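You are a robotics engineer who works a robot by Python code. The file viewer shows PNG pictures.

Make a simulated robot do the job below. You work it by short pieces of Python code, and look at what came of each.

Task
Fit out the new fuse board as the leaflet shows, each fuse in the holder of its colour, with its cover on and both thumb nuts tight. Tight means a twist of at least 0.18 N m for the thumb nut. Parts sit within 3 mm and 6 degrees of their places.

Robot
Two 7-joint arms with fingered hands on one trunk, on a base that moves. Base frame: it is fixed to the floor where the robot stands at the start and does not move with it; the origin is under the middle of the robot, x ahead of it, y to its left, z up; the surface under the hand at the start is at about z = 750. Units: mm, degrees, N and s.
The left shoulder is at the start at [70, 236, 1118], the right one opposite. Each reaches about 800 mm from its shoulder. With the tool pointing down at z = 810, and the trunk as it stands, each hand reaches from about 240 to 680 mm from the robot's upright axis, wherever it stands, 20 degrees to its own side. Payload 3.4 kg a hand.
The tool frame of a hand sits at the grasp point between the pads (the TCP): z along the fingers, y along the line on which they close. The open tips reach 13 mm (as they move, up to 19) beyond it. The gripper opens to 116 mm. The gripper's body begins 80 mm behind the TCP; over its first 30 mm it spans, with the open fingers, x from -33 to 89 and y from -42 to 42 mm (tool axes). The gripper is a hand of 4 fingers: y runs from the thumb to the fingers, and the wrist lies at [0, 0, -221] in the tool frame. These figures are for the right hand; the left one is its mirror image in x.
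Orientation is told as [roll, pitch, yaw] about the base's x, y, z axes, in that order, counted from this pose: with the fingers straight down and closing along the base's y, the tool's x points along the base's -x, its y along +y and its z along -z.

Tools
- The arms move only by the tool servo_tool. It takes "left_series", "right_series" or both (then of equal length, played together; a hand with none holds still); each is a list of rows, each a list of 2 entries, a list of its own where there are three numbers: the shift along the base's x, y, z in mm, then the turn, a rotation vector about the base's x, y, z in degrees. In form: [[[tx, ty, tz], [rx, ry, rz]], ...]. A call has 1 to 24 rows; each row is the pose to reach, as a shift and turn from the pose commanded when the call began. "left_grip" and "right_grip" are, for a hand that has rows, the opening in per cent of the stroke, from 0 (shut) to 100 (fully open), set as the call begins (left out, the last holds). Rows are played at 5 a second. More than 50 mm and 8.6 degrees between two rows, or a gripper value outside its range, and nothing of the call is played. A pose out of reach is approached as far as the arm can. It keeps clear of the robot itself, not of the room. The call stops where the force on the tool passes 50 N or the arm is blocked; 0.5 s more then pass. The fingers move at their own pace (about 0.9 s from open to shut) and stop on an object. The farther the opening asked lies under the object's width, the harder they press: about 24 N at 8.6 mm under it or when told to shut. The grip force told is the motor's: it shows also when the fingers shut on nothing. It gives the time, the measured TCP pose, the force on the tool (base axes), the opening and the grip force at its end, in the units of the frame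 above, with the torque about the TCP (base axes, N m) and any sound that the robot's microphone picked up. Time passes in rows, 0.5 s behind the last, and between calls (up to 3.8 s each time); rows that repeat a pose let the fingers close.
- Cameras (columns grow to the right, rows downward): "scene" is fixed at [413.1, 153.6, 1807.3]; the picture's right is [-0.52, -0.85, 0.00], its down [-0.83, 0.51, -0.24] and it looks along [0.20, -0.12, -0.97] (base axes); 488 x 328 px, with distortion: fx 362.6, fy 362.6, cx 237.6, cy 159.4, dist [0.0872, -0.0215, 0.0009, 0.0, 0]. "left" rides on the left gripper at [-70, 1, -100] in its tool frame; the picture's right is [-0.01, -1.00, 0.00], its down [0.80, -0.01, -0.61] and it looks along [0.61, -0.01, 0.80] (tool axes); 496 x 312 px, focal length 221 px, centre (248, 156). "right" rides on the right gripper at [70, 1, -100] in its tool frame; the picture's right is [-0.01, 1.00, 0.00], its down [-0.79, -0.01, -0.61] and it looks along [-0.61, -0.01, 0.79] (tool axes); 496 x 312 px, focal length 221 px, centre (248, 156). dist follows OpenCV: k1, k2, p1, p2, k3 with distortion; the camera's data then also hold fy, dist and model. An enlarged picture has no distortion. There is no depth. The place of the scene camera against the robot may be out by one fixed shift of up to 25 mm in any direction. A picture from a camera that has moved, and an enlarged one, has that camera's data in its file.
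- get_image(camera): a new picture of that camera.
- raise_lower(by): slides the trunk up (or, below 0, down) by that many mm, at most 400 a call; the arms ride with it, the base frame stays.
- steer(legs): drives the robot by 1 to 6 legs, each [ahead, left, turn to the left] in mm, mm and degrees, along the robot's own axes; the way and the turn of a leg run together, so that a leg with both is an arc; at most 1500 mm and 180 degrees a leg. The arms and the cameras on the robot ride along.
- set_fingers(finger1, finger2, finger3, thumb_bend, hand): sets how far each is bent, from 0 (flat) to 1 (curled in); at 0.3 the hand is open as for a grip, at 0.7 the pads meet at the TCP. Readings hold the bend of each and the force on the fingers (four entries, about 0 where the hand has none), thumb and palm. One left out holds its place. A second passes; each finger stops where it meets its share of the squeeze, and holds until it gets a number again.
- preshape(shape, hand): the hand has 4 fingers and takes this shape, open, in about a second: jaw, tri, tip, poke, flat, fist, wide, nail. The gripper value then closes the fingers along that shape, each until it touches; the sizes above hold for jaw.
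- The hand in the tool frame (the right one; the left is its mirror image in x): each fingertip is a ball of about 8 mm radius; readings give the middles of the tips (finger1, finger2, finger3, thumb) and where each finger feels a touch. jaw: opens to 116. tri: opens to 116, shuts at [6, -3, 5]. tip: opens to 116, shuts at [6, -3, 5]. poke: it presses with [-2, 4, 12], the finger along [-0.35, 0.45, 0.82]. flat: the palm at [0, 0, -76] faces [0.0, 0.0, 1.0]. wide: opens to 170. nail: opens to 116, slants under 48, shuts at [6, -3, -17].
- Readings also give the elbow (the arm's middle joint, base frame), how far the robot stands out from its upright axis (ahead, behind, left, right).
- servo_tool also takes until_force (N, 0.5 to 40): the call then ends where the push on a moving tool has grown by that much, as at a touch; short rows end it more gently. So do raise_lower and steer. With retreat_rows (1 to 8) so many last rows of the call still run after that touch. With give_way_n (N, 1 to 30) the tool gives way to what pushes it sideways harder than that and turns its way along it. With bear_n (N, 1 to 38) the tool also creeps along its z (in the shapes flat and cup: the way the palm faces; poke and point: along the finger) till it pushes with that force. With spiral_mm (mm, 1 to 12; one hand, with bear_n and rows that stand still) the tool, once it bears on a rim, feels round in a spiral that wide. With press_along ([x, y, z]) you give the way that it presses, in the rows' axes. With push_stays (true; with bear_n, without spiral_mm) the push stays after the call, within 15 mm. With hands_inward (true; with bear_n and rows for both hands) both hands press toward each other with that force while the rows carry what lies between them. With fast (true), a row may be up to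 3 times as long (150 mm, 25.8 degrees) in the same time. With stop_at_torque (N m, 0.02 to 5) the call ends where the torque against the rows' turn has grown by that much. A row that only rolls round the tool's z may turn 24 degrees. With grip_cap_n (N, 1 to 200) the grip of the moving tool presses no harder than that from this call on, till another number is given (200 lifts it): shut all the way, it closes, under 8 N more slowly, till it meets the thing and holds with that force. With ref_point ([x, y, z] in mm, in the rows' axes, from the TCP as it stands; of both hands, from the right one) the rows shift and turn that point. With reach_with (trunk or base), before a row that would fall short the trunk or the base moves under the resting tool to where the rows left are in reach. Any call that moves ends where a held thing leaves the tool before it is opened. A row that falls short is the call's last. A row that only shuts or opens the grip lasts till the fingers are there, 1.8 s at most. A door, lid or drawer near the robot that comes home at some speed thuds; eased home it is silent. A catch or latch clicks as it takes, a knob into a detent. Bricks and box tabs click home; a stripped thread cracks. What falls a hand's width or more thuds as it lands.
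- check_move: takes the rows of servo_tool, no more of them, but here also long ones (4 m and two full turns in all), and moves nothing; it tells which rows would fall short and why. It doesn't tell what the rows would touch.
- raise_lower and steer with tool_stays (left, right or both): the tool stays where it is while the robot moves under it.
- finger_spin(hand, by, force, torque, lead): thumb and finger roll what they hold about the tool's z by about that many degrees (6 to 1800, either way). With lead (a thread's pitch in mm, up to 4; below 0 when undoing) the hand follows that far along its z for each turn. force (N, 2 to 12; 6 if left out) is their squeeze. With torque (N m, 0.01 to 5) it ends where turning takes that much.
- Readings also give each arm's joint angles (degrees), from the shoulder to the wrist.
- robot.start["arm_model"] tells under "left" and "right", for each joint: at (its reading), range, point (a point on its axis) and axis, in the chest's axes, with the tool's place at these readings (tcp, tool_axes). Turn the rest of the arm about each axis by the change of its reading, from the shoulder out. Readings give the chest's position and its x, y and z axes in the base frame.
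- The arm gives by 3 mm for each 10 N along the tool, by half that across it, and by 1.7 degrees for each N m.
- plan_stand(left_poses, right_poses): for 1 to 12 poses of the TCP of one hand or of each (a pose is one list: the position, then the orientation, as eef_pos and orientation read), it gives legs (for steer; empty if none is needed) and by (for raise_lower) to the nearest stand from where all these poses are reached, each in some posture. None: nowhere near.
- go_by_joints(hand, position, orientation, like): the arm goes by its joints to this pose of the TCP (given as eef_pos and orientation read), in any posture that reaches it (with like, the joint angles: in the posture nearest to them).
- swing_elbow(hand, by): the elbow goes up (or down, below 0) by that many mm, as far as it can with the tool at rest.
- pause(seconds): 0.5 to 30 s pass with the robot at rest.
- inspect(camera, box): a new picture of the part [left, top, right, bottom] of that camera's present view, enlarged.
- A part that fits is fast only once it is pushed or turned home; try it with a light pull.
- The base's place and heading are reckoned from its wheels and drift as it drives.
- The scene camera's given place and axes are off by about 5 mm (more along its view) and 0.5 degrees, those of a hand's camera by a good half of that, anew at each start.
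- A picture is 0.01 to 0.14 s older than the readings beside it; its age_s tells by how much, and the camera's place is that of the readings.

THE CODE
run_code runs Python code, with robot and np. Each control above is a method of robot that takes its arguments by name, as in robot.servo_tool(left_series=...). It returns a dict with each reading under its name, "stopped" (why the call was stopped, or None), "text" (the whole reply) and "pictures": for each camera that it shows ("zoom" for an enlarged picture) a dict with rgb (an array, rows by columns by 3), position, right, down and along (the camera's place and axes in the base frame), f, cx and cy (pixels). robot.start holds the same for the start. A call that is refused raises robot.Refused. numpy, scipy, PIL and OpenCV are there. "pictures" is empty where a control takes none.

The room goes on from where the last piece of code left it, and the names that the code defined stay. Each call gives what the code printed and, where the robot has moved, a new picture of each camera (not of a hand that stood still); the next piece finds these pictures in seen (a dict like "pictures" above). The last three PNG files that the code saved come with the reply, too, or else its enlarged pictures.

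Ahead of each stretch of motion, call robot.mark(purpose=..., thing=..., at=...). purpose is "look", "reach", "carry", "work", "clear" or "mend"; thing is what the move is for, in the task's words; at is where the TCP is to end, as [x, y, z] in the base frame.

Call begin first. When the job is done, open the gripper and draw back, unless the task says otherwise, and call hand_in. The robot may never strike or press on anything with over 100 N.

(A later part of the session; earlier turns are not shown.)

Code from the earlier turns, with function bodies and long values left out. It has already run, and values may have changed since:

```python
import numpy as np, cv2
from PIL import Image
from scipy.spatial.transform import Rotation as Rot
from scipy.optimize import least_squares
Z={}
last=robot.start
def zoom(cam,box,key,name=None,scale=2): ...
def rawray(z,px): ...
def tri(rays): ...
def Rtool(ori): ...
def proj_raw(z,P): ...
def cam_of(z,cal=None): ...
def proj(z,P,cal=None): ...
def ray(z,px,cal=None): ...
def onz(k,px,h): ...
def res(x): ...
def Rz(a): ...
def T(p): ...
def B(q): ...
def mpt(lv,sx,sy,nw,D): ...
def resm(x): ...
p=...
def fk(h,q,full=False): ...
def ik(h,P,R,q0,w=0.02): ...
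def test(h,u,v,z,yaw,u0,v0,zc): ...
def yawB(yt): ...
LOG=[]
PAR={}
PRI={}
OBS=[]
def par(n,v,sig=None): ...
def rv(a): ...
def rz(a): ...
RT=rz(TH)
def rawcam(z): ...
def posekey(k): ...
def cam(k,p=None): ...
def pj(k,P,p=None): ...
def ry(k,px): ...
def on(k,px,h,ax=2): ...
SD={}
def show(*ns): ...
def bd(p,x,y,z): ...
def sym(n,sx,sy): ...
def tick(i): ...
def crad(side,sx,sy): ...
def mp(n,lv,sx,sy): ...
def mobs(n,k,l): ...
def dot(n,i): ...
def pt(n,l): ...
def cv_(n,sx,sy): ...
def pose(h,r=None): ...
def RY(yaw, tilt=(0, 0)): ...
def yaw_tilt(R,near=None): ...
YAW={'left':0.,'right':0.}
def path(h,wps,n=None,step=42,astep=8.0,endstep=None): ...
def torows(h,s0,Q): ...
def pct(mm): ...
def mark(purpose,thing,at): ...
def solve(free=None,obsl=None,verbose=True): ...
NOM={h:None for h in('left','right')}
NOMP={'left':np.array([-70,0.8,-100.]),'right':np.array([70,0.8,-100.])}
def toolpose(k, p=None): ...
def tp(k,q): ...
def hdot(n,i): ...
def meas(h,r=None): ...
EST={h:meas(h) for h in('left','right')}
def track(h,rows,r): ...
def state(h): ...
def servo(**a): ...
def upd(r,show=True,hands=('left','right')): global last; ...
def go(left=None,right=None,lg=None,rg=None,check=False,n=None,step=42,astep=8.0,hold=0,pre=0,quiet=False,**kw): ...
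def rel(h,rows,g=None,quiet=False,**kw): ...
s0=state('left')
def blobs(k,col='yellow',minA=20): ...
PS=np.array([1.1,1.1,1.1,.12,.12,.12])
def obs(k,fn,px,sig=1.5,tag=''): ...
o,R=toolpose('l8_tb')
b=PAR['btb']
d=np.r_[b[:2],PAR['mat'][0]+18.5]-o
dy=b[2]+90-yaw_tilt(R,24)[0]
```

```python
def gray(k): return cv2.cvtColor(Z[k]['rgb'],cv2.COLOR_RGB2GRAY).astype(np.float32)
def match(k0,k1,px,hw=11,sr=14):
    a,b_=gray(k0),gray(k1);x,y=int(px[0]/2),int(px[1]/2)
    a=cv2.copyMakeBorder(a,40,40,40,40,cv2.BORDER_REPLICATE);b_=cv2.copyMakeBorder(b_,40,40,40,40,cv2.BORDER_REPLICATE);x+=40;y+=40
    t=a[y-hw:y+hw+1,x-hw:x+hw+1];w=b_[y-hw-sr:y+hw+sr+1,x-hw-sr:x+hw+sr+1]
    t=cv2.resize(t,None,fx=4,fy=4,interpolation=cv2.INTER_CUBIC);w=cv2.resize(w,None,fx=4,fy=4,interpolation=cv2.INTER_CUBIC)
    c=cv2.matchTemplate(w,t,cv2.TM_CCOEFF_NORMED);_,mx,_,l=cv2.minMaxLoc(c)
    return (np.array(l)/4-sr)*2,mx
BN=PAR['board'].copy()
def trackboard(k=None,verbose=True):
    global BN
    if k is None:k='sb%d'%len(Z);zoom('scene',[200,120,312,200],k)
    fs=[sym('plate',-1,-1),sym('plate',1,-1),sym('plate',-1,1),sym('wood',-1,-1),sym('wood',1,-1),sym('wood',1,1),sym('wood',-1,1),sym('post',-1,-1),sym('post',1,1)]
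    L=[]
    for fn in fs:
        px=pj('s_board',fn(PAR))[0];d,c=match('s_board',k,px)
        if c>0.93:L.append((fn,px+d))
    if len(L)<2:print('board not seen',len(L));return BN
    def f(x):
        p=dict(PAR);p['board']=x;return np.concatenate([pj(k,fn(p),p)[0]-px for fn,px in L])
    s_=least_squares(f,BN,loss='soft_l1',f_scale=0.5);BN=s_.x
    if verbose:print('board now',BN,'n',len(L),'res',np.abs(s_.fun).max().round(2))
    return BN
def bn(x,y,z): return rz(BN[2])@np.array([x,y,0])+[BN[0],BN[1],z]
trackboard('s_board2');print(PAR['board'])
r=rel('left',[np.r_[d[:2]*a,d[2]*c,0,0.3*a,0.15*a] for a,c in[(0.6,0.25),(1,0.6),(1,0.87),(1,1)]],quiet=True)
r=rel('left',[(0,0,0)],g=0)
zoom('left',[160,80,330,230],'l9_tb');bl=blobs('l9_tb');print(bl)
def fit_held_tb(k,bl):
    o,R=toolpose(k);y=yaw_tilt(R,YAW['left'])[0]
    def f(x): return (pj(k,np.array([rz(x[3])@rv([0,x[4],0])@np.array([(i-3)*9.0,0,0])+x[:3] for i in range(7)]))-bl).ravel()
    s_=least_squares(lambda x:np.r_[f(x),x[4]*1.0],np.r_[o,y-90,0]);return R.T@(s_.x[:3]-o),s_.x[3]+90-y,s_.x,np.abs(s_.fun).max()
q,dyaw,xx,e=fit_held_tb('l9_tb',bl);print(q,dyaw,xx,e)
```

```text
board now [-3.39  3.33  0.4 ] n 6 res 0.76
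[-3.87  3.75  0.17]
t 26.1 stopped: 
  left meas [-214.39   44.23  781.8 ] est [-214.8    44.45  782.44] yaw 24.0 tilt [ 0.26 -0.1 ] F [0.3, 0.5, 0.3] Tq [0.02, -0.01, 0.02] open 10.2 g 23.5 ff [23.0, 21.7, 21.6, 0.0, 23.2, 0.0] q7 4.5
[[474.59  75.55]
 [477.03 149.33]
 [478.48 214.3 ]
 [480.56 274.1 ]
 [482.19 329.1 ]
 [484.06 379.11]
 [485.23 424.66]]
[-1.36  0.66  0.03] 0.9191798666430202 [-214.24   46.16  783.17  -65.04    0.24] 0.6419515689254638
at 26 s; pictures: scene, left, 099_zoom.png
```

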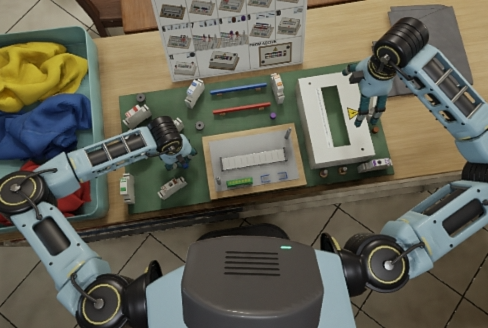

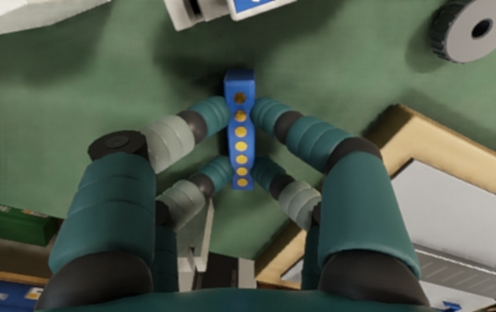

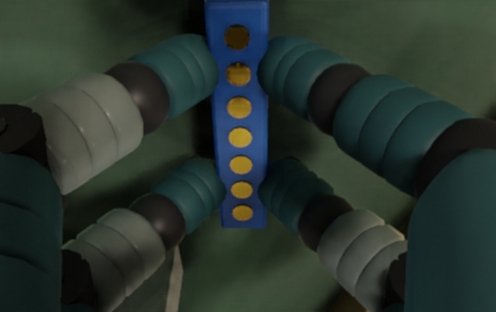

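```python
def go2(h,wps,tail,g=None,check=False,other=None,og=None,**kw):
    # a flowing path whose last rows (tail: heights above the end) come straight and slowly down
    e=list(wps[-1]);e0=list(e);e0[2]+=tail[0]
    s0,Q=path(h,list(wps[:-1])+[e0],None,kw.pop('step',42),kw.pop('astep',8.0))
    Q=np.r_[Q,[Q[-1]+[0,0,t-tail[0],0,0,0] for t in tail[1:]]]
    PQ={h:(s0,Q)};n=len(Q)
    if other is not None:
        h2='right' if h=='left' else 'left';n2=len(path(h2,other)[1]);s2,Q2=path(h2,other,max(n2,n-len(tail)));
        m=max(len(Q2),n);PQ={h:(s0,np.r_[Q,np.repeat(Q[-1:],m-n,0)]),h2:(s2,np.r_[Q2,np.repeat(Q2[-1:],m-len(Q2),0)])};n=m
    if check:
        for a in range(0,n,24):
            r=robot.check_move(**{hh+'_series':torows(hh,s_,Q_[a:a+24]) for hh,(s_,Q_) in PQ.items()});print(n,'rows;',[l for l in r['text'].split('\n') if 'fingertips' not in l])
        return
    m=int(np.ceil(n/24));cuts=[0]+[n-24*i for i in range(m-1,-1,-1)] if m==1 else list(np.linspace(0,n,m+1).round().astype(int))
    for a,b in zip(cuts[:-1],cuts[1:]):
        args={hh+'_series':torows(hh,s_ if a==0 else Q_[a-1],Q_[a:b]) for hh,(s_,Q_) in PQ.items()}
        if a==0:
            if g is not None:args[h+'_grip']=pct(g)
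            if og is not None:args[h2+'_grip']=pct(og)
        r=servo(**args,**kw)
        for hh,(s_,Q_) in PQ.items():YAW[hh]=Q_[b-1][3] if not r['stopped'] else (Q_[b-1][3]+(s_ if a==0 else Q_[a-1])[3])/2
        upd(r,show=(b==n) or bool(r['stopped']),hands=list(PQ))
        if r['stopped']:break
    return r
cp=bn(50,-60,PAR['plate'][2]+18);yw=90+BN[2]-dyaw
tg=cp-RY(yw)@np.array([q[0],0,q[2]]);print(tg,yw)
mark('carry','blue terminal block',tg);s0=state('left')
r=go2('left',[(s0[0],s0[1],830,s0[3]),(-150,35,885,40),(0,-30,880,yw),(tg[0],tg[1],tg[2]+9,yw)],[36,22,11,4,0,0])
zoom('left',[160,40,330,230],'l10_tb');bl=blobs('l10_tb');print(bl)
zoom('left',[203,50,285,102],'l10a','a.png')
zoom('right',[290,145,340,180],'r_t5','c.png')
```

```text
[ 48.4  -56.33 803.49] 89.48109168142446
t 30.0 stopped: 
  left meas [ 47.9  -56.08 812.2 ] est [ 48.25 -56.26 812.4 ] yaw 89.5 tilt [-0.1  0. ] F [0.4, 0.8, -1.2] Tq [-0.02, -0.05, -0.05] open 10.7 g 24.1 ff [23.1, 21.7, 21.8, 0.0, 23.0, 0.0] q7 99.5
[[479.53 191.32]
 [481.39 248.57]
 [482.72 299.86]
 [484.25 347.52]
 [485.38 391.57]
 [486.62 429.93]
 [487.36 465.85]]
at 30 s; pictures: scene, left, a.png, c.png
```

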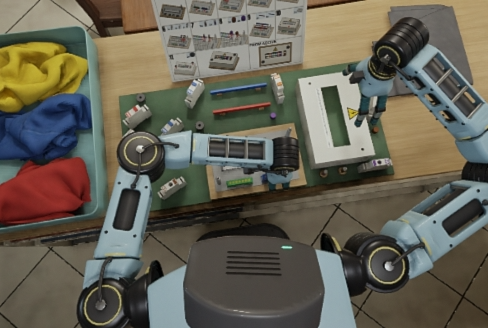

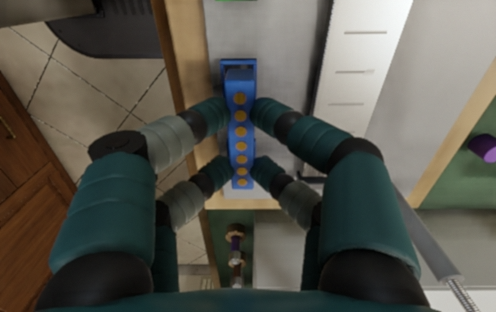

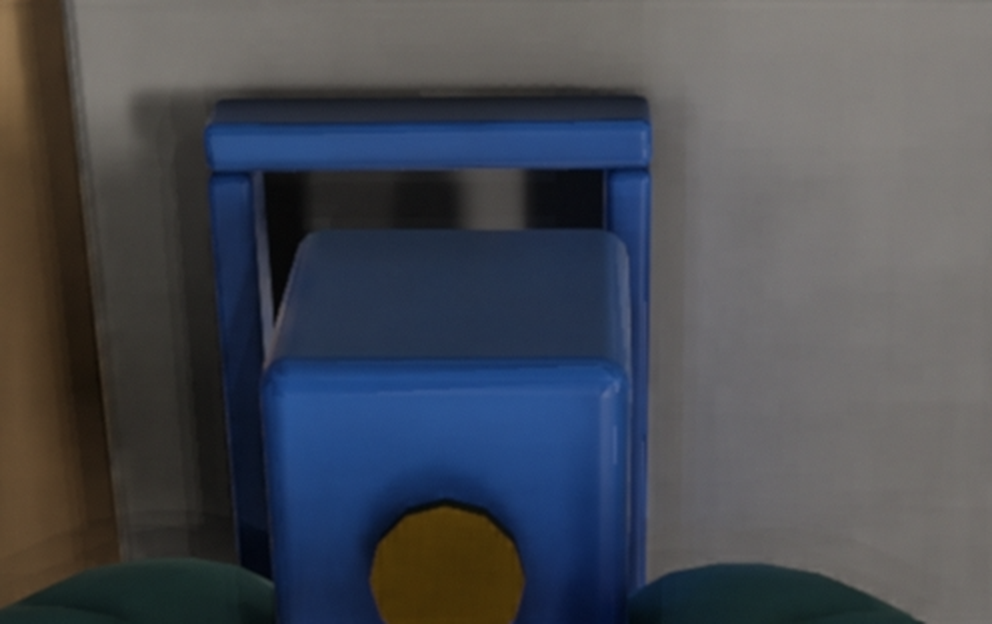

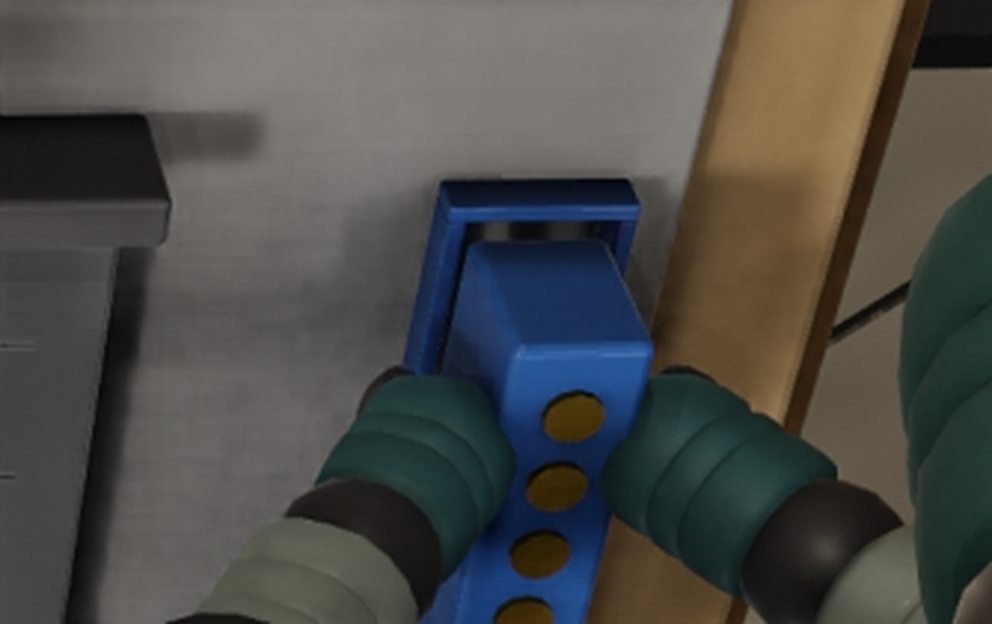

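```python
q,dyaw,xx,e=fit_held_tb('l10_tb',bl);print(q,dyaw,xx,e)
zc=PAR['crad'][4];zb=zc+4
a1,a2=on('l10a',(430,170),zc),on('l10a',(462,230),zb);print('left end',a2-a1)
b1,b2=on('r_t5',(544,221),zc),on('r_t5',(539,240),zb);print('right end',b2-b1)
print(on('l10a',(208,170),zc),on('l10a',(652,170),zc))
```

```text
[-1.24  0.63  0.32] 0.8437671182167321 [ 47.83 -55.85 811.62   0.28   0.16] 1.007538411006749
left end [1.39 1.46 4.  ]
right end [0.73 1.64 4.  ]
[ 11.24 -66.79 790.04] [ 11.26 -47.57 790.04]
at 30 s; pictures: none, as the robot has not moved
```

```python
mark('work','blue terminal block',(47.5,-58,803.5))
c=(-0.7,-1.5)
r=rel('left',[c+(z,) for z in(-1,-2.5,-4.5,-7,-9,-11,-13,-15,-17,-19)],until_force=16)
if 'snap' in r['text']:
    r=rel('left',[(0,0,1.0),(0,0,1.8),(0,0,2.4)],until_force=4)
zoom('right',[290,145,340,180],'r_t6','c.png')
```

```text
t 32.3 stopped: stopped in row 9 (left hand): the force on the tool changed by as much as was asked; the commanded pose now lies on the row's line, as far along as th
  > heard: snap
  left meas [ 47.72 -56.92 804.7 ] est [ 47.55 -57.76 804.7 ] yaw 89.5 tilt [-0.1 -0.1] F [1.0, -0.1, 3.8] Tq [0.0, 0.03, -0.06] open 11.5 g 23.8 ff [23.8, 24.5, 23.9, 0.1, 25.1, 0.0] q7 99.6
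t 33.1 stopped: 
  left meas [ 47.72 -56.92 804.9 ] est [ 47.6  -57.51 806.44] yaw 89.5 tilt [-0.1  0. ] F [1.3, -1.1, -2.6] Tq [-0.08, 0.02, 0.01] open 11.5 g 24.5 ff [22.6, 23.4, 23.5, 0.0, 24.6, 0.0] q7 99.8
at 33 s; pictures: scene, left, c.png
```

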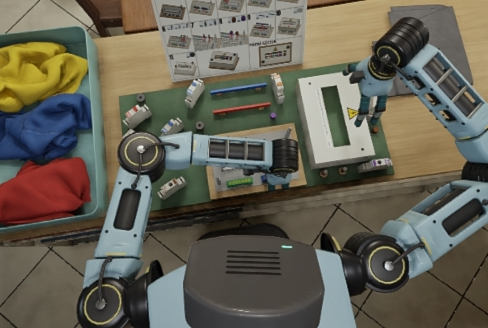

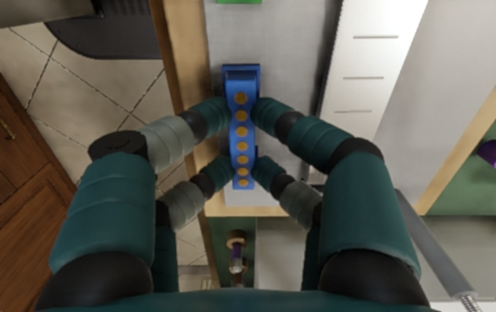

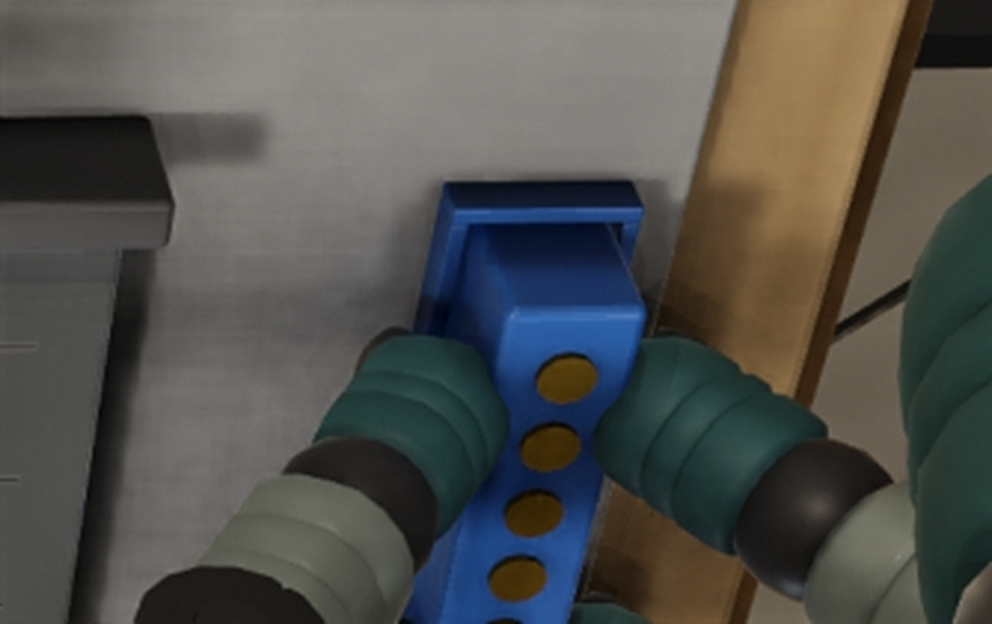

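```python
s0=state('left');m=PAR['rcd']
mark('clear','blue terminal block',(s0[0],s0[1],860))
r=rel('left',[(0,0,-1.2)],g=32,quiet=True)
mark('reach','30 mA main switch',(m[0],m[1],828))
r=go2('left',[(s0[0],s0[1],860,s0[3]),(-40,-20,915,60),(m[0],m[1],905,m[2]+90)],[0])
r=upd(robot.preshape(shape='tip',hand='left'),hands=['left']);print(r['left_fingertips'],r['left_bend'])
p=robot.get_image(camera='left');Image.fromarray(p['pictures']['left']['rgb']).resize((992,624),Image.LANCZOS).save('a.png')
trackboard()
```

```text
Traceback (most recent call last):
  File "code39", line 6, in <module>
    r=go2('left',[(s0[0],s0[1],860,s0[3]),(-40,-20,915,60),(m[0],m[1],905,m[2]+90)],[0])
  File "code36", line 6, in go2
    Q=np.r_[Q,[Q[-1]+[0,0,t-tail[0],0,0,0] for t in tail[1:]]]
      ~~~~~^^^^^^^^^^^^^^^^^^^^^^^^^^^^^^^^^^^^^^^^^^^^^^^^^^^
ValueError: all the input arrays must have same number of dimensions, but the array at index 0 has 2 dimension(s) and the array at index 1 has 1 dimension(s)
at 34 s; pictures: scene, left
```

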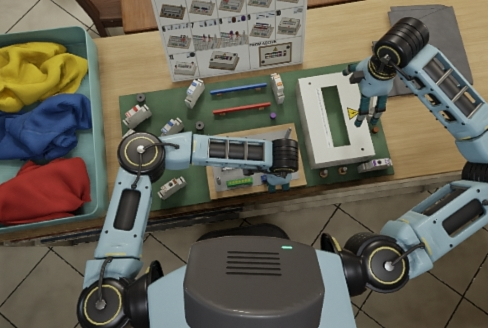

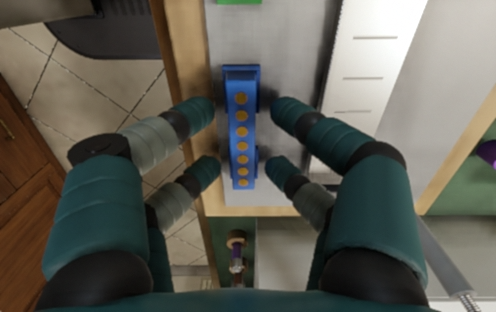

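```python
s0=state('left')
r=go(left=[(s0[0],s0[1],860,s0[3]),(-40,-20,915,60),(m[0],m[1],905,m[2]+90)])
r=upd(robot.preshape(shape='tip',hand='left'),hands=['left']);print(r['left_fingertips'],r['left_bend'])
p=robot.get_image(camera='left');Image.fromarray(p['pictures']['left']['rgb']).resize((992,624),Image.LANCZOS).save('a.png')
trackboard()
```

```text
t 39.1 stopped: 
  left meas [-330.57   99.95  905.  ] est [-330.1   100.29  905.  ] yaw -49.1 tilt [-0.09 -0.21] F [-0.8, -0.2, 0.5] Tq [-0.01, 0.01, 0.0] open 31.5 g 0.0 ff [0.0, 0.0, 0.0, 0.0, 0.0, 0.1] q7 -92.3
t 40.0 stopped: 
  left meas [-330.44   99.9   905.  ] est [-330.1   100.29  905.  ] yaw -49.1 tilt [-0.09 -0.21] F [0.3, 1.0, 0.0] Tq [0.01, 0.05, -0.04] open 115.6 g 0.1 ff [0.0, 0.1, 0.1, 0.1, 0.1, 0.0] q7 -92.2
[[-18.7, 63.3, 5.0], [18.8, 64.9, 5.2], [18.9, -63.9, 5.0], [-18.7, -65.4, 5.4]] [0.31, 0.31, 0.31, 0.23]
board now [-3.42  3.32  0.41] n 8 res 0.43
at 40 s; pictures: scene, left, a.png
```

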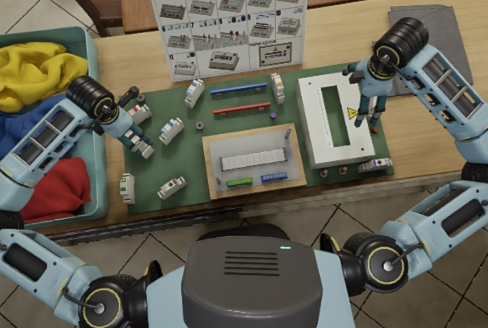

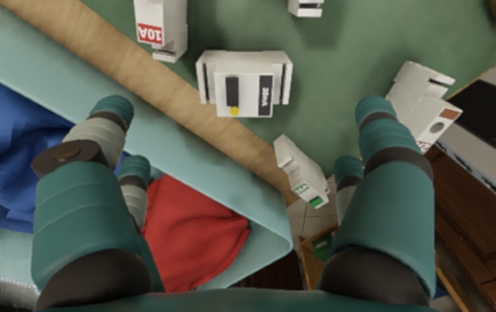

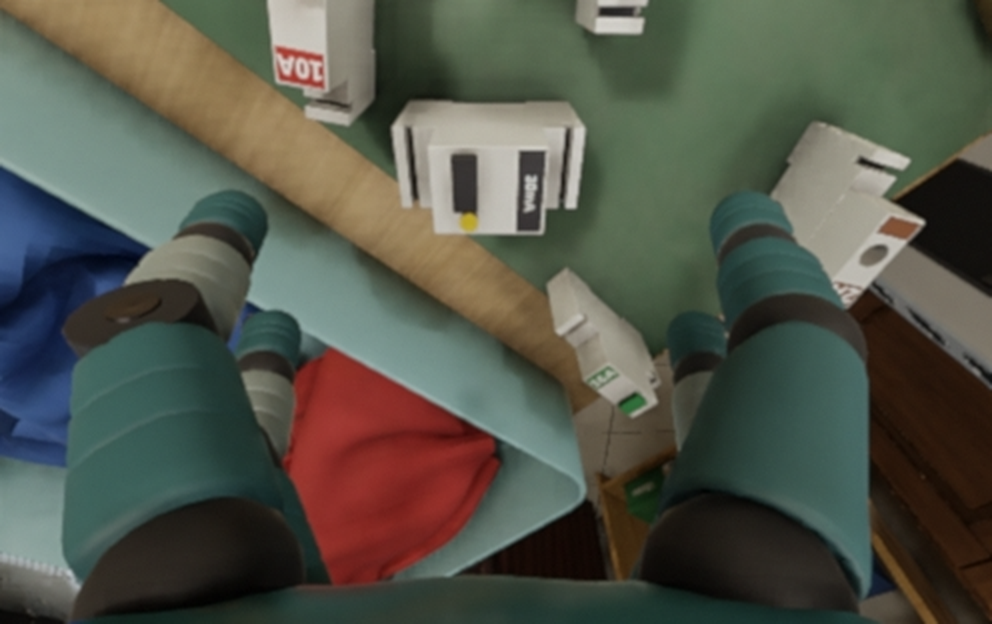

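```python
r=go(left=[(m[0],m[1],862,m[2]+90)],lg=60,step=14)
print(r['left_fingertips'],r['left_bend'])
zoom('left',[100,40,396,226],'l11','a.png')
```

```text
t 41.5 stopped: 
  left meas [-329.84  100.05  861.7 ] est [-329.89  100.32  861.91] yaw -49.1 tilt [-0.09 -0.21] F [0.4, 0.5, -0.1] Tq [-0.01, -0.02, 0.01] open 61.4 g 0.0 ff [0.0, 0.0, 0.0, 0.0, 0.0, 0.1] q7 -92.3
[[-18.8, 38.5, 5.0], [18.8, 37.6, 5.1], [18.7, -37.7, 5.4], [-19.2, -39.3, 5.1]] [0.49, 0.49, 0.5, 0.49]
at 41 s; pictures: scene, left, a.png
```

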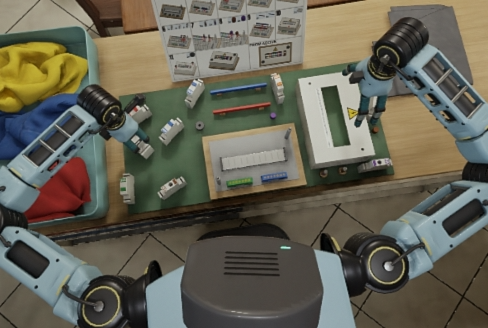

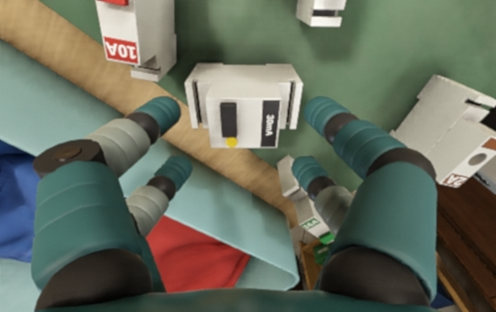

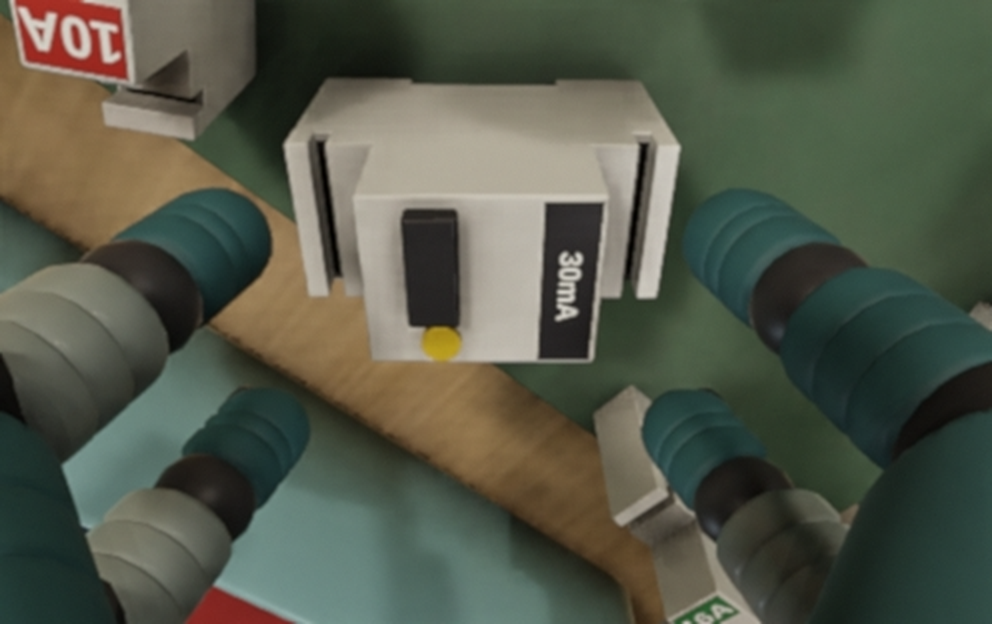

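```python
mobs('rcd','l11',[('n',-1,1,(606,196)),('n',-1,-1,(356,195)),('n',1,1,(593,361)),('n',1,-1,(372,359)),('s',-1,-1,(285,144)),('s',-1,1,(680,146)),('s',1,-1,(308,296)),('s',1,1,(657,298)),('b',-1,-1,(326,78)),('b',-1,1,(642,80))])
solve();show('mat','md','cam_left','pitch','rcd',posekey('l11'))
o,R=toolpose('l11');print(o,yaw_tilt(R,-49),state('left'))
m=PAR['rcd']
def tomod(n,P): return rz(-PAR[n][2])@(P-np.r_[PAR[n][:2],PAR['mat'][0]])
def onplane(k,px,p0,nrm):
    o,d=ry(k,px);return o+d*((p0-o)@nrm)/(d@nrm)
nx=rz(PAR['b20b'][2])[:,0];p0=np.r_[PAR['b20b'][:2],0]+nx*PAR['md'][0]/2
for px in [(522,57),(523,76),(411,221),(438,224),(409,265),(437,271),(503,281)]:print(px,tomod('b20b',onplane('l2_far',px,p0,nx)))
```

```text
rms/sig 0.95 worst [(4.0, 'l1_mods', 'g16', [151.0, 196.0]), (3.6, 'r_6A', 'h6', [436.0, 210.0]), (3.1, 'r_b2', 'board', [361.0, 153.0]), (3.0, 's7', 'b20b', [555.0, 267.0]), (2.8, 'l1_board', 'board', [520.0, 424.0])]
mat [763.31] +- [1.47]
md [17.06 44.52 79.61 47.93 73.78] +- [0.08 0.13 0.18 0.27 0.3 ]
cam_left [ 2.73 -0.12  1.78  0.18  0.12  0.08] +- [0.26 0.88 1.17 0.11 0.11 0.11]
pitch [18.04] +- [0.05]
rcd [-329.72  100.37 -139.03] +- [0.62 0.72 0.19]
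pose_left_855.7_201.0_961.5 [-0.36 -0.22  0.25 -0.03  0.02 -0.03] +- [0.81 0.65 0.6  0.11 0.11 0.11]
[-330.27  100.54  861.83] (np.float64(-49.00857250080344), array([-0.14, -0.04])) [-329.89  100.32  861.91  -49.14   -0.03   -0.06]
(522, 57) [ 8.53 18.18 -0.53]
(523, 76) [ 8.53 18.14  4.18]
(411, 221) [ 8.53 35.3  39.56]
(438, 224) [ 8.53 31.46 39.21]
(409, 265) [ 8.53 35.27 47.44]
(437, 271) [ 8.53 31.4  47.63]
(503, 281) [ 8.53 22.21 47.36]
at 41 s; pictures: none, as the robot has not moved
```

```python
d=np.r_[m[:2],PAR['mat'][0]+65]-o;print(d)
r=rel('left',[np.r_[d[:2]*a,d[2]*c] for a,c in[(0.6,0.25),(1,0.6),(1,0.87),(1,1)]],quiet=True)
r=rel('left',[(0,0,0)],g=33)
print(r['left_fingertips'],r['left_bend'])
zoom('left',[100,40,396,226],'l12','a.png')
```

```text
[  0.55  -0.17 -33.52]
t 43.9 stopped: 
  left meas [-329.15  101.21  827.7 ] est [-329.23  100.72  828.12] yaw -49.1 tilt [-0.01 -0.14] F [0.4, -0.1, 0.1] Tq [0.02, -0.02, 0.0] open 36.2 g 10.5 ff [8.7, 13.4, 14.2, 0.0, 7.8, 0.0] q7 -92.2
[[-19.7, 21.3, 3.1], [19.5, 26.8, 4.0], [18.9, -27.9, 4.0], [-19.0, -21.4, 2.8]] [0.62, 0.57, 0.56, 0.58]
at 44 s; pictures: scene, left, a.png
```

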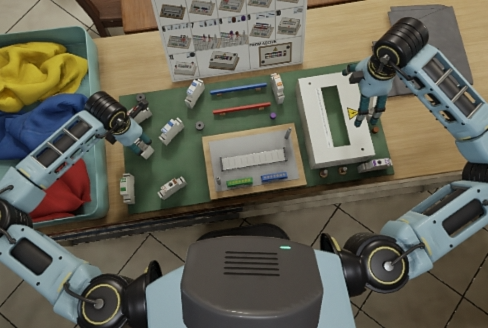

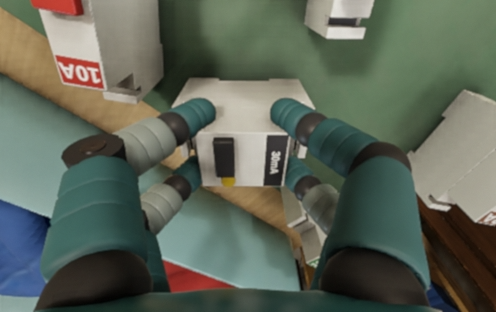

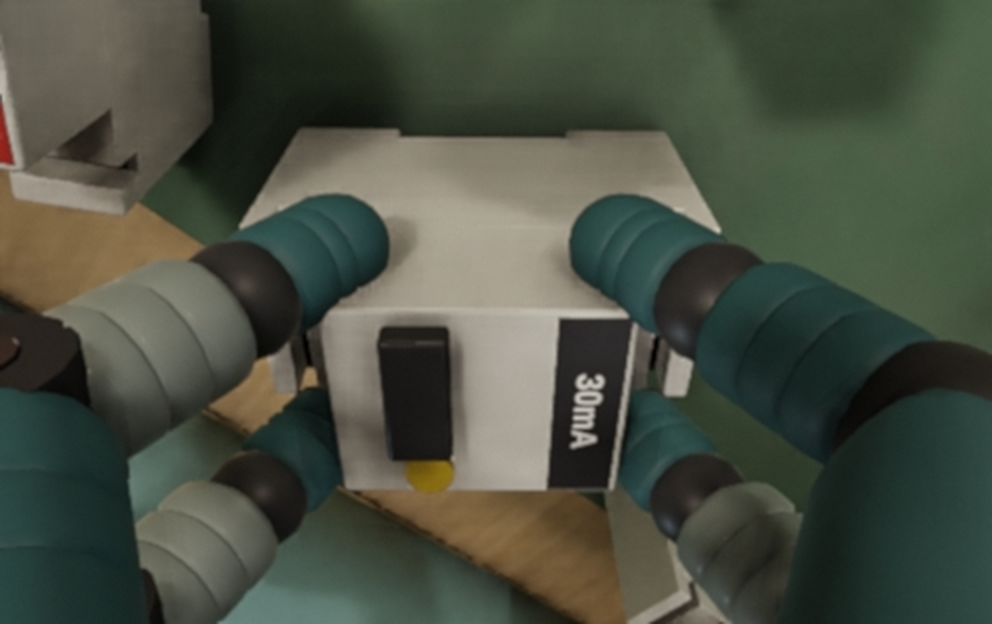

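```python
def fitmod(nw,views,x0,tiltsig=None,verbose=True):
    # free 6-dof fit of a module (origin: middle of its bottom); x=(u,v,z,yaw,tilt about u,tilt about v)
    def Rm(x): return rv([x[4],x[5],0])@rz(x[3])
    def f(x):
        r=[(pj(k,np.array([Rm(x)@mpt(lv,sx,sy,nw,PAR['md'])+x[:3] for lv,sx,sy,_ in l]))-np.array([p[3] for p in l])).ravel()/1.5 for k,l in views.items()]
        if tiltsig:r.append(x[4:]/tiltsig)
        return np.concatenate(r)
    s_=least_squares(f,x0,loss='soft_l1');sd=np.sqrt(np.diag(np.linalg.inv(s_.jac.T@s_.jac)))
    if verbose:print('module',s_.x,'+-',sd,'maxres',np.abs(s_.fun).max().round(1))
    return s_.x,Rm(s_.x)
x,Rm=fitmod(2,{'l12':[('n',-1,-1,(325,309)),('n',-1,1,(636,313)),('n',1,1,(615,492)),('n',1,-1,(344,489)),('b',-1,-1,(299,128)),('b',-1,1,(665,131)),('s',1,-1,(275,393)),('s',1,1,(687,397))]},np.r_[m[:2],763,m[2],0,0])
o,R=toolpose('l12');print(o,R.T@(x[:3]-o),R.T@(x[:3]+Rm@[0,0,60]-o),R.T@Rm)
```

```text
module [-329.3    99.36  763.85 -139.41    0.53   -0.45] +- [0.36 0.25 0.48 0.39 0.35 0.35] maxres 4.5
[-328.73  100.23  827.57] [ 0.94 -0.2  63.72] [ 1.71 -0.39  3.73] [[ 1.    0.01  0.01]
 [ 0.01 -1.   -0.  ]
 [ 0.01  0.   -1.  ]]
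at 44 s; pictures: none, as the robot has not moved
```

```python
q=R.T@(x[:3]-o);dyaw=x[3]+90-yaw_tilt(R,-49)[0];yw=90+BN[2]-dyaw
tg=bn(-71.5,0,802)-RY(yw)@q;print(tg,yw)
mark('carry','30 mA main switch',tg-[0,0,13]);s0=state('left')
r=go2('left',[(s0[0],s0[1],900,s0[3]),(-300,100,935,-35),(-130,40,955,70),(tg[0],tg[1],tg[2],yw)],[65,42,24,11,4,0,0])
print(r['left_fingertips'])
zoom('left',[100,0,396,226],'l13','a.png')
zoom('right',[235,170,335,245],'r_t7','c.png')
```

```text
[-75.85   2.59 865.72] 90.76416493861983
t 51.4 stopped: 
  left meas [-75.47   2.2  865.1 ] est [-75.63   2.42 865.4 ] yaw 90.6 tilt [-0.4  0.1] F [0.5, 0.7, -2.5] Tq [0.03, -0.03, 0.04] open 36.8 g 10.4 ff [6.4, 8.0, 9.4, 0.1, 4.1, 0.0] q7 90.1
[[-18.6, 21.0, 3.4], [19.5, 26.8, 4.0], [19.6, -29.6, 4.0], [-19.0, -21.4, 2.8]]
at 51 s; pictures: scene, left, a.png, c.png
```

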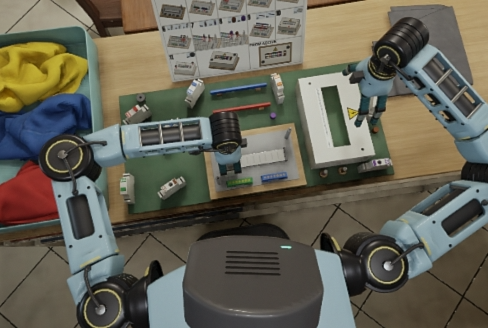

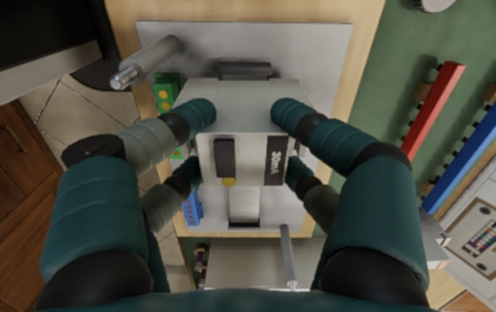

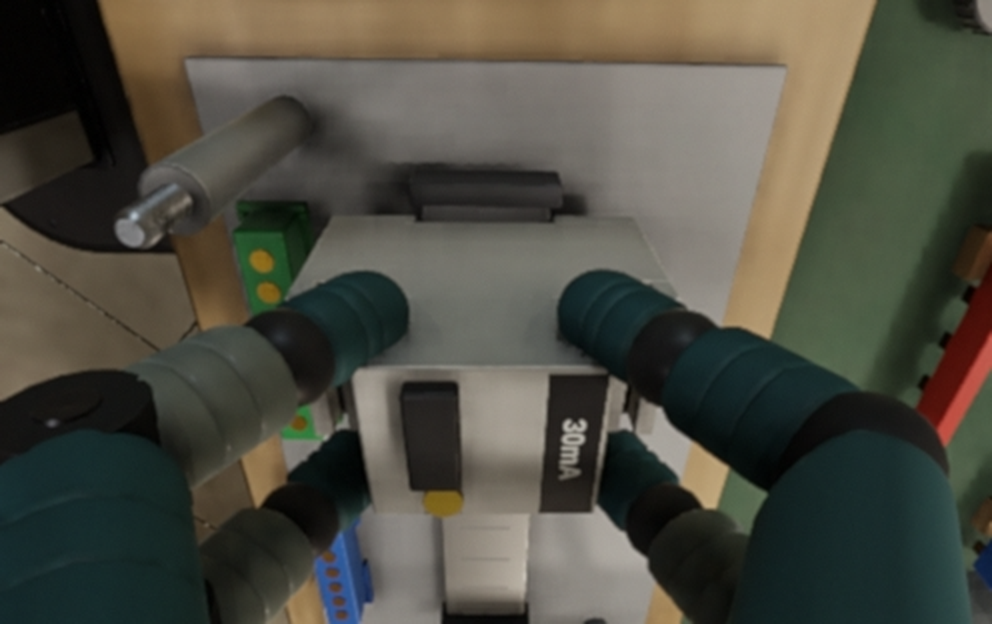

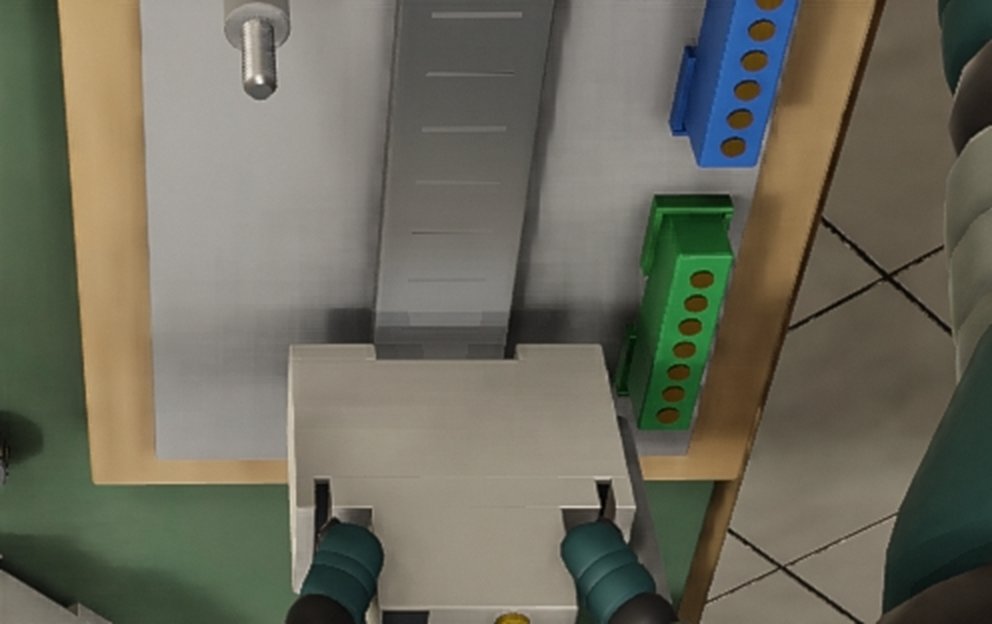

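```python
def bobs(k,l,sig=1.5):
    # board features at the board's present place: refine this picture's pose only
    if posekey(k) not in PAR: par(posekey(k),np.zeros(6),PS)
    ol=[(k,(lambda p,fn=fn:fn({**p,'board':BN})),np.array(px,float),sig,'b') for fn,px in l]
    PRI[posekey(k)]=(np.zeros(6),np.array([1.3,1.3,1.3,.13,.13,.13]))
    solve(free=[posekey(k)],obsl=ol);print(k,PAR[posekey(k)],'+-',SD[posekey(k)])
def tbdot(side,i): return lambda p:bd(p,side*50+9*i,-60,p['plate'][2]+18)
def inboard(x): return np.r_[rz(-BN[2])@(x[:3]-[BN[0],BN[1],0]),x[3]-BN[2],x[4:]]
bobs('l13',[(sym('plate',-1,-1),(186,58)),(sym('plate',-1,1),(786,66)),(sym('post',-1,-1),(131,232)),(tbdot(-1,-3),(262,261)),(tbdot(-1,-2),(268,293)),(tick(4),(485,589)),(tick(3),(485,560)),(tick(2),(485,527))])
bobs('r_t7',[(sym('plate',-1,1),(156,459)),(sym('wood',-1,1),(93,484)),(sym('post',1,1),(260,88))]+[(tick(3-i),p) for i,p in enumerate([(477,15),(470,73),(464,128),(458,183),(453,232),(447,280)])]+[(tbdot(-1,3),(702,279)),(tbdot(-1,-3),(668,415)),(tbdot(1,-3),(733,147))])
V={'l13':[('n',-1,-1,(354,369)),('n',-1,1,(609,372)),('n',1,1,(596,513)),('n',1,-1,(372,513)),('b',-1,-1,(330,215)),('b',-1,1,(633,217)),('s',1,-1,(318,434)),('s',1,1,(653,435))],
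'r_t7':[('b',1,1,(289,346)),('b',1,-1,(601,345)),('s',1,1,(297,507)),('s',1,-1,(636,508)),('n',1,1,(381,609)),('n',1,-1,(577,607))]}
x,Rm=fitmod(2,V,np.r_[-75,3,802,0,0,0]);print(inboard(x))
x1,_=fitmod(2,{'l13':V['l13']},x);print(inboard(x1))
print('stop',[inboard(np.r_[on('r_t3' if 0 else 'r_t1',p,797),0,0,0])[:3] for p in[(214,510),(368,510),(214,524),(368,524)]])
```

```text
rms/sig 1.19 worst [(1.7, 'l13', 'b', [268.0, 293.0]), (1.6, 'l13', 'b', [186.0, 58.0]), (1.6, 'l13', 'b', [786.0, 66.0]), (1.1, 'l13', 'b', [485.0, 589.0]), (1.0, 'l13', 'b', [485.0, 527.0])]
l13 [ 0.62  0.63 -1.24  0.05  0.05 -0.11] +- [0.29 0.39 0.36 0.11 0.09 0.09]
rms/sig 0.78 worst [(1.2, 'r_t7', 'b', [702.0, 279.0]), (1.1, 'r_t7', 'b', [733.0, 147.0]), (1.0, 'r_t7', 'b', [464.0, 128.0]), (0.9, 'r_t7', 'b', [668.0, 415.0]), (0.8, 'r_t7', 'b', [470.0, 73.0])]
r_t7 [ 0.12 -1.   -0.81  0.05  0.03  0.08] +- [0.56 0.54 0.76 0.09 0.07 0.07]
module [-74.48   2.52 800.28   0.81  -0.62   1.57] +- [0.28 0.2  0.17 0.25 0.19 0.27] maxres 4.0
[-71.06  -0.29 800.28   0.4   -0.62   1.57]
module [-74.22   2.47 799.28   0.46  -1.     2.04] +- [0.38 0.36 0.62 0.34 0.4  0.34] maxres 3.3
[-70.81  -0.34 799.28   0.05  -1.     2.04]
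stop [array([-94.56,  19.94, 797.  ]), array([-94.94, -19.19, 797.  ]), array([-100.43,   19.67,  797.  ]), array([-100.82,  -19.74,  797.  ])]
at 51 s; pictures: none, as the robot has not moved
```

```python
def corr(h,k,x,Rm,u,v=0.,yaw0=0):
    # tool shift and turn that put the held thing (origin x[:3], axes Rm) upright over board place (u,v), at its present height
    o,R=toolpose(k);dR=rz(BN[2]+yaw0)@Rm.T;tgt=bn(u,v,x[2])
    d=tgt+dR@(o-x[:3])-o;w=np.degrees(Rot.from_matrix(dR).as_rotvec());print('shift',d,'turn',w);return d,w
def press(h,d,w,depths,F,lead=(0.6,1)):
    rows=[]
    for i,z in enumerate(depths):
        a=lead[i] if i<len(lead) else 1
        rows.append((d[0]*a,d[1]*a,d[2]*a-z,w[2]*a,w[0]*a,w[1]*a))
    return rel(h,rows,until_force=F)
d,w=corr('left','l13',x,Rm,-71.6)
mark('work','30 mA main switch',EST['left'][0]-[0,0,12])
r=press('left',d,w,[0.5,1.5,3.5,6,8.5,11,13,15,17,19,21,23],18)
print(r['left_fingertips'])
zoom('left',[100,0,396,226],'l14','a.png')
zoom('right',[235,170,335,245],'r_t8','c.png')
```

```text
shift [-2.29 -0.38 -0.03] turn [ 0.61 -1.57 -0.4 ]
t 54.6 stopped: stopped in row 12 (left hand): the force on the tool changed by as much as was asked; the commanded pose now lies on the row's line, as far along as t
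  > heard: snap
  left meas [-78.39   1.39 852.8 ] est [-77.92   2.03 852.8 ] yaw 90.6 tilt [ 0.42 -1.8 ] F [-1.5, 0.5, -0.1] Tq [-0.04, 0.07, 0.01] open 36.1 g 11.8 ff [7.8, 10.9, 10.2, 0.0, 5.0, 0.0] q7 90.1
[[-18.6, 21.0, 3.4], [19.5, 26.8, 4.0], [19.8, -27.4, 4.2], [-18.7, -20.8, 3.2]]
at 55 s; pictures: scene, left, a.png, c.png
```

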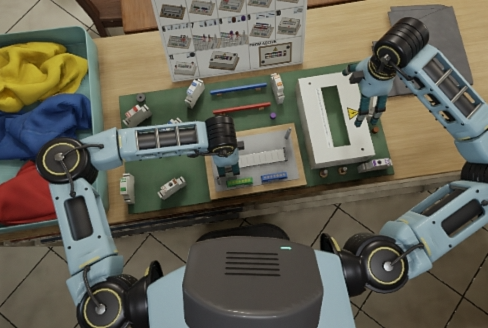

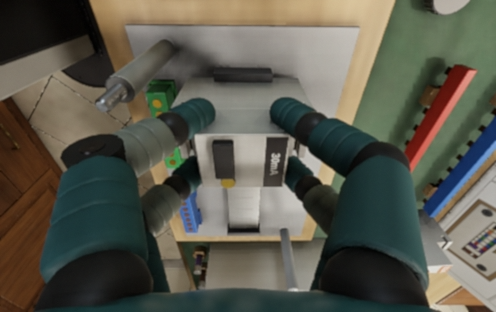

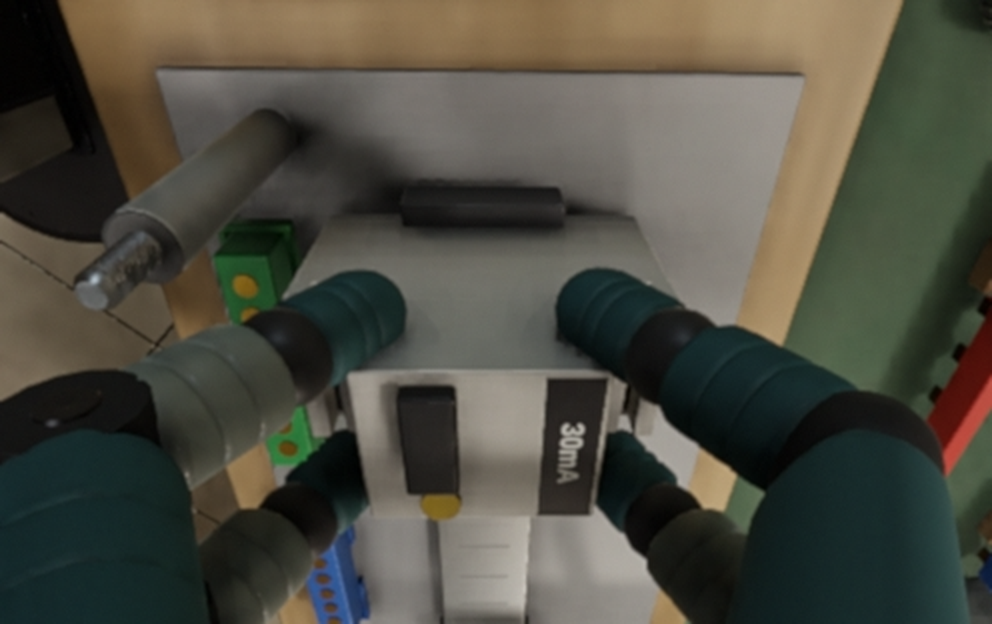

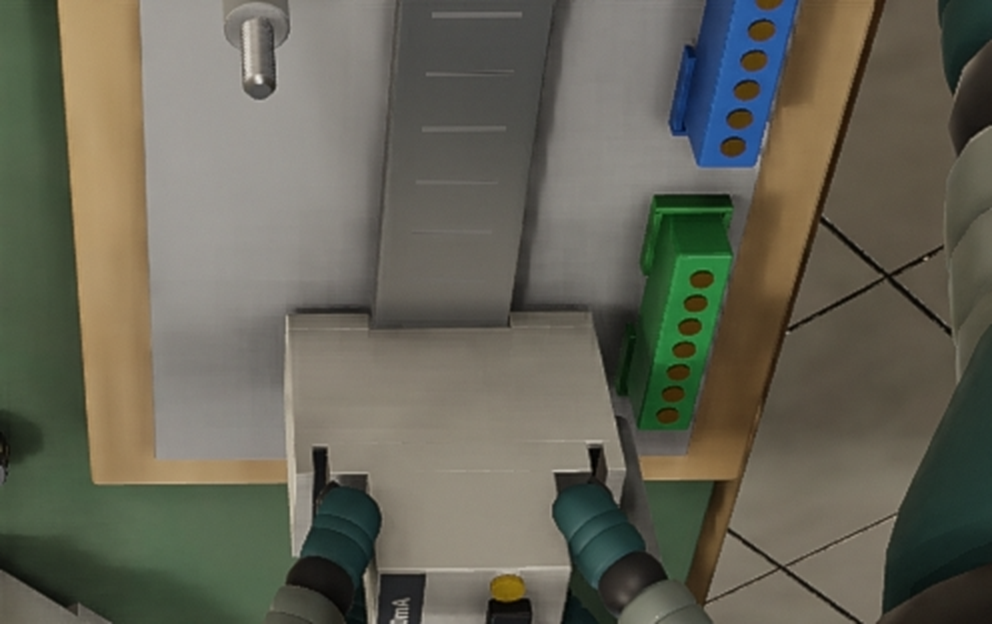

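```python
bobs('l14',[(sym('plate',-1,-1),(158,68)),(sym('plate',-1,1),(804,75)),(sym('post',-1,-1),(93,293)),(tbdot(-1,-3),(245,287))])
V={'l14':[('n',-1,-1,(348,373)),('n',-1,1,(609,376)),('n',1,1,(596,517)),('n',1,-1,(369,516)),('b',-1,-1,(329,215)),('b',-1,1,(633,217)),('s',1,1,(653,436))],
'r_t8':[('b',1,1,(286,316)),('b',1,-1,(589,312)),('s',1,1,(294,474)),('s',1,-1,(626,470)),('n',1,1,(378,571)),('n',1,-1,(571,567))]}
x,Rm=fitmod(2,V,np.r_[-75,3,789,0,0,0]);print(inboard(x),posekey('r_t8'),posekey('r_t7'))
r=rel('left',[(0,0,0.8),(0,0,1.5),(0,0,2.0)],until_force=4)
def grip_pose(h,n,side=90):
    m=PAR[n];yaw=m[2]+side;yaw=(yaw+180)%360-180
    sx=-19 if h=='left' else 19
    return np.r_[np.r_[m[:2],PAR['mat'][0]+65]-RY(yaw)@[sx,0,0],yaw]
gl=grip_pose('left','b20a',-90);gr=grip_pose('right','o32',90);print(gl,gr)
s0=state('left')
LW=[(s0[0],s0[1],895,s0[3]),(-130,50,915,75),(gl[0],gl[1],890,gl[3]),(gl[0],gl[1],862,gl[3])]
RW=[(gr[0]+25,gr[1]-20,930,gr[3]),(gr[0],gr[1],885,gr[3]),(gr[0],gr[1],862,gr[3])]
go(left=LW,right=RW,check=True)
```

```text
rms/sig 1.66 worst [(2.6, 'l14', 'b', [245.0, 287.0]), (1.6, 'l14', 'b', [158.0, 68.0]), (1.2, 'l14', 'b', [804.0, 75.0]), (0.3, 'l14', 'b', [93.0, 293.0])]
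l14 [-0.36  0.33 -0.67  0.03 -0.01 -0.07] +- [0.31 0.39 0.34 0.11 0.11 0.1 ]
module [-75.7    3.63 789.37   1.03   0.22   0.14] +- [0.3  0.27 0.15 0.25 0.22 0.27] maxres 3.9
[-72.27   0.83 789.37   0.62   0.22   0.14] pose_right_545.6_-322.2_1100.7 pose_right_545.8_-322.4_1100.5
t 55.8 stopped: 
  left meas [-78.95   2.45 853.1 ] est [-78.23   2.16 854.29] yaw 90.8 tilt [ 0.42 -1.59] F [-1.5, 0.3, -1.4] Tq [-0.01, 0.04, 0.03] open 36.4 g 9.0 ff [4.7, 6.9, 7.5, 0.1, 2.5, 0.1] q7 90.3
[-217.04  109.28  828.31   40.16] [ 83.79 209.7  828.31  97.51]
10 rows; ['every row is in reach']
at 56 s; pictures: scene
```

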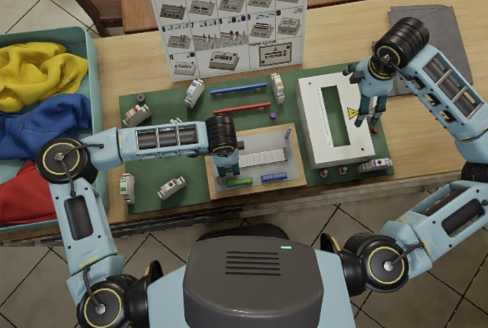

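```python
mark('clear','30 mA main switch',(s0[0],s0[1],895))
r=rel('left',[(0,0,-0.8)],g=60,quiet=True)
mark('reach','orange 32 A breaker',gr)
r=go(left=LW,right=RW,rg=60,step=36,hold=1)
print(r['right_fingertips'],r['right_bend'])
zoom('right',[130,10,366,160],'r20','a.png')
zoom('left',[130,10,366,160],'l20','b.png')
trackboard()
```

```text
t 60.2 stopped: 
  left meas [-218.21  109.53  861.4 ] est [-217.39  109.36  861.82] yaw 39.8 tilt [0.01 0.14] F [0.2, 0.1, 0.3] Tq [0.0, 0.0, -0.01] open 60.7 g 0.1 ff [0.0, 0.0, 0.0, 0.0, 0.0, 0.1] q7 10.1
  right meas [ 82.04 209.2  860.4 ] est [ 83.26 209.55 861.52] yaw 97.4 tilt [-0.27 -0.24] F [1.0, -0.4, -0.7] Tq [0.02, -0.02, 0.03] open 59.7 g 0.1 ff [0.1, 0.0, 0.0, 0.0, 0.0, 0.0] q7 33.2
[[19.0, 37.6, 4.2], [-19.5, 37.9, 5.3], [-18.7, -38.4, 5.0], [19.0, -38.7, 4.4]] [0.5, 0.49, 0.49, 0.49]
board now [-3.28  3.26  0.4 ] n 6 res 0.81
at 60 s; pictures: scene, right, left, a.png, b.png
```

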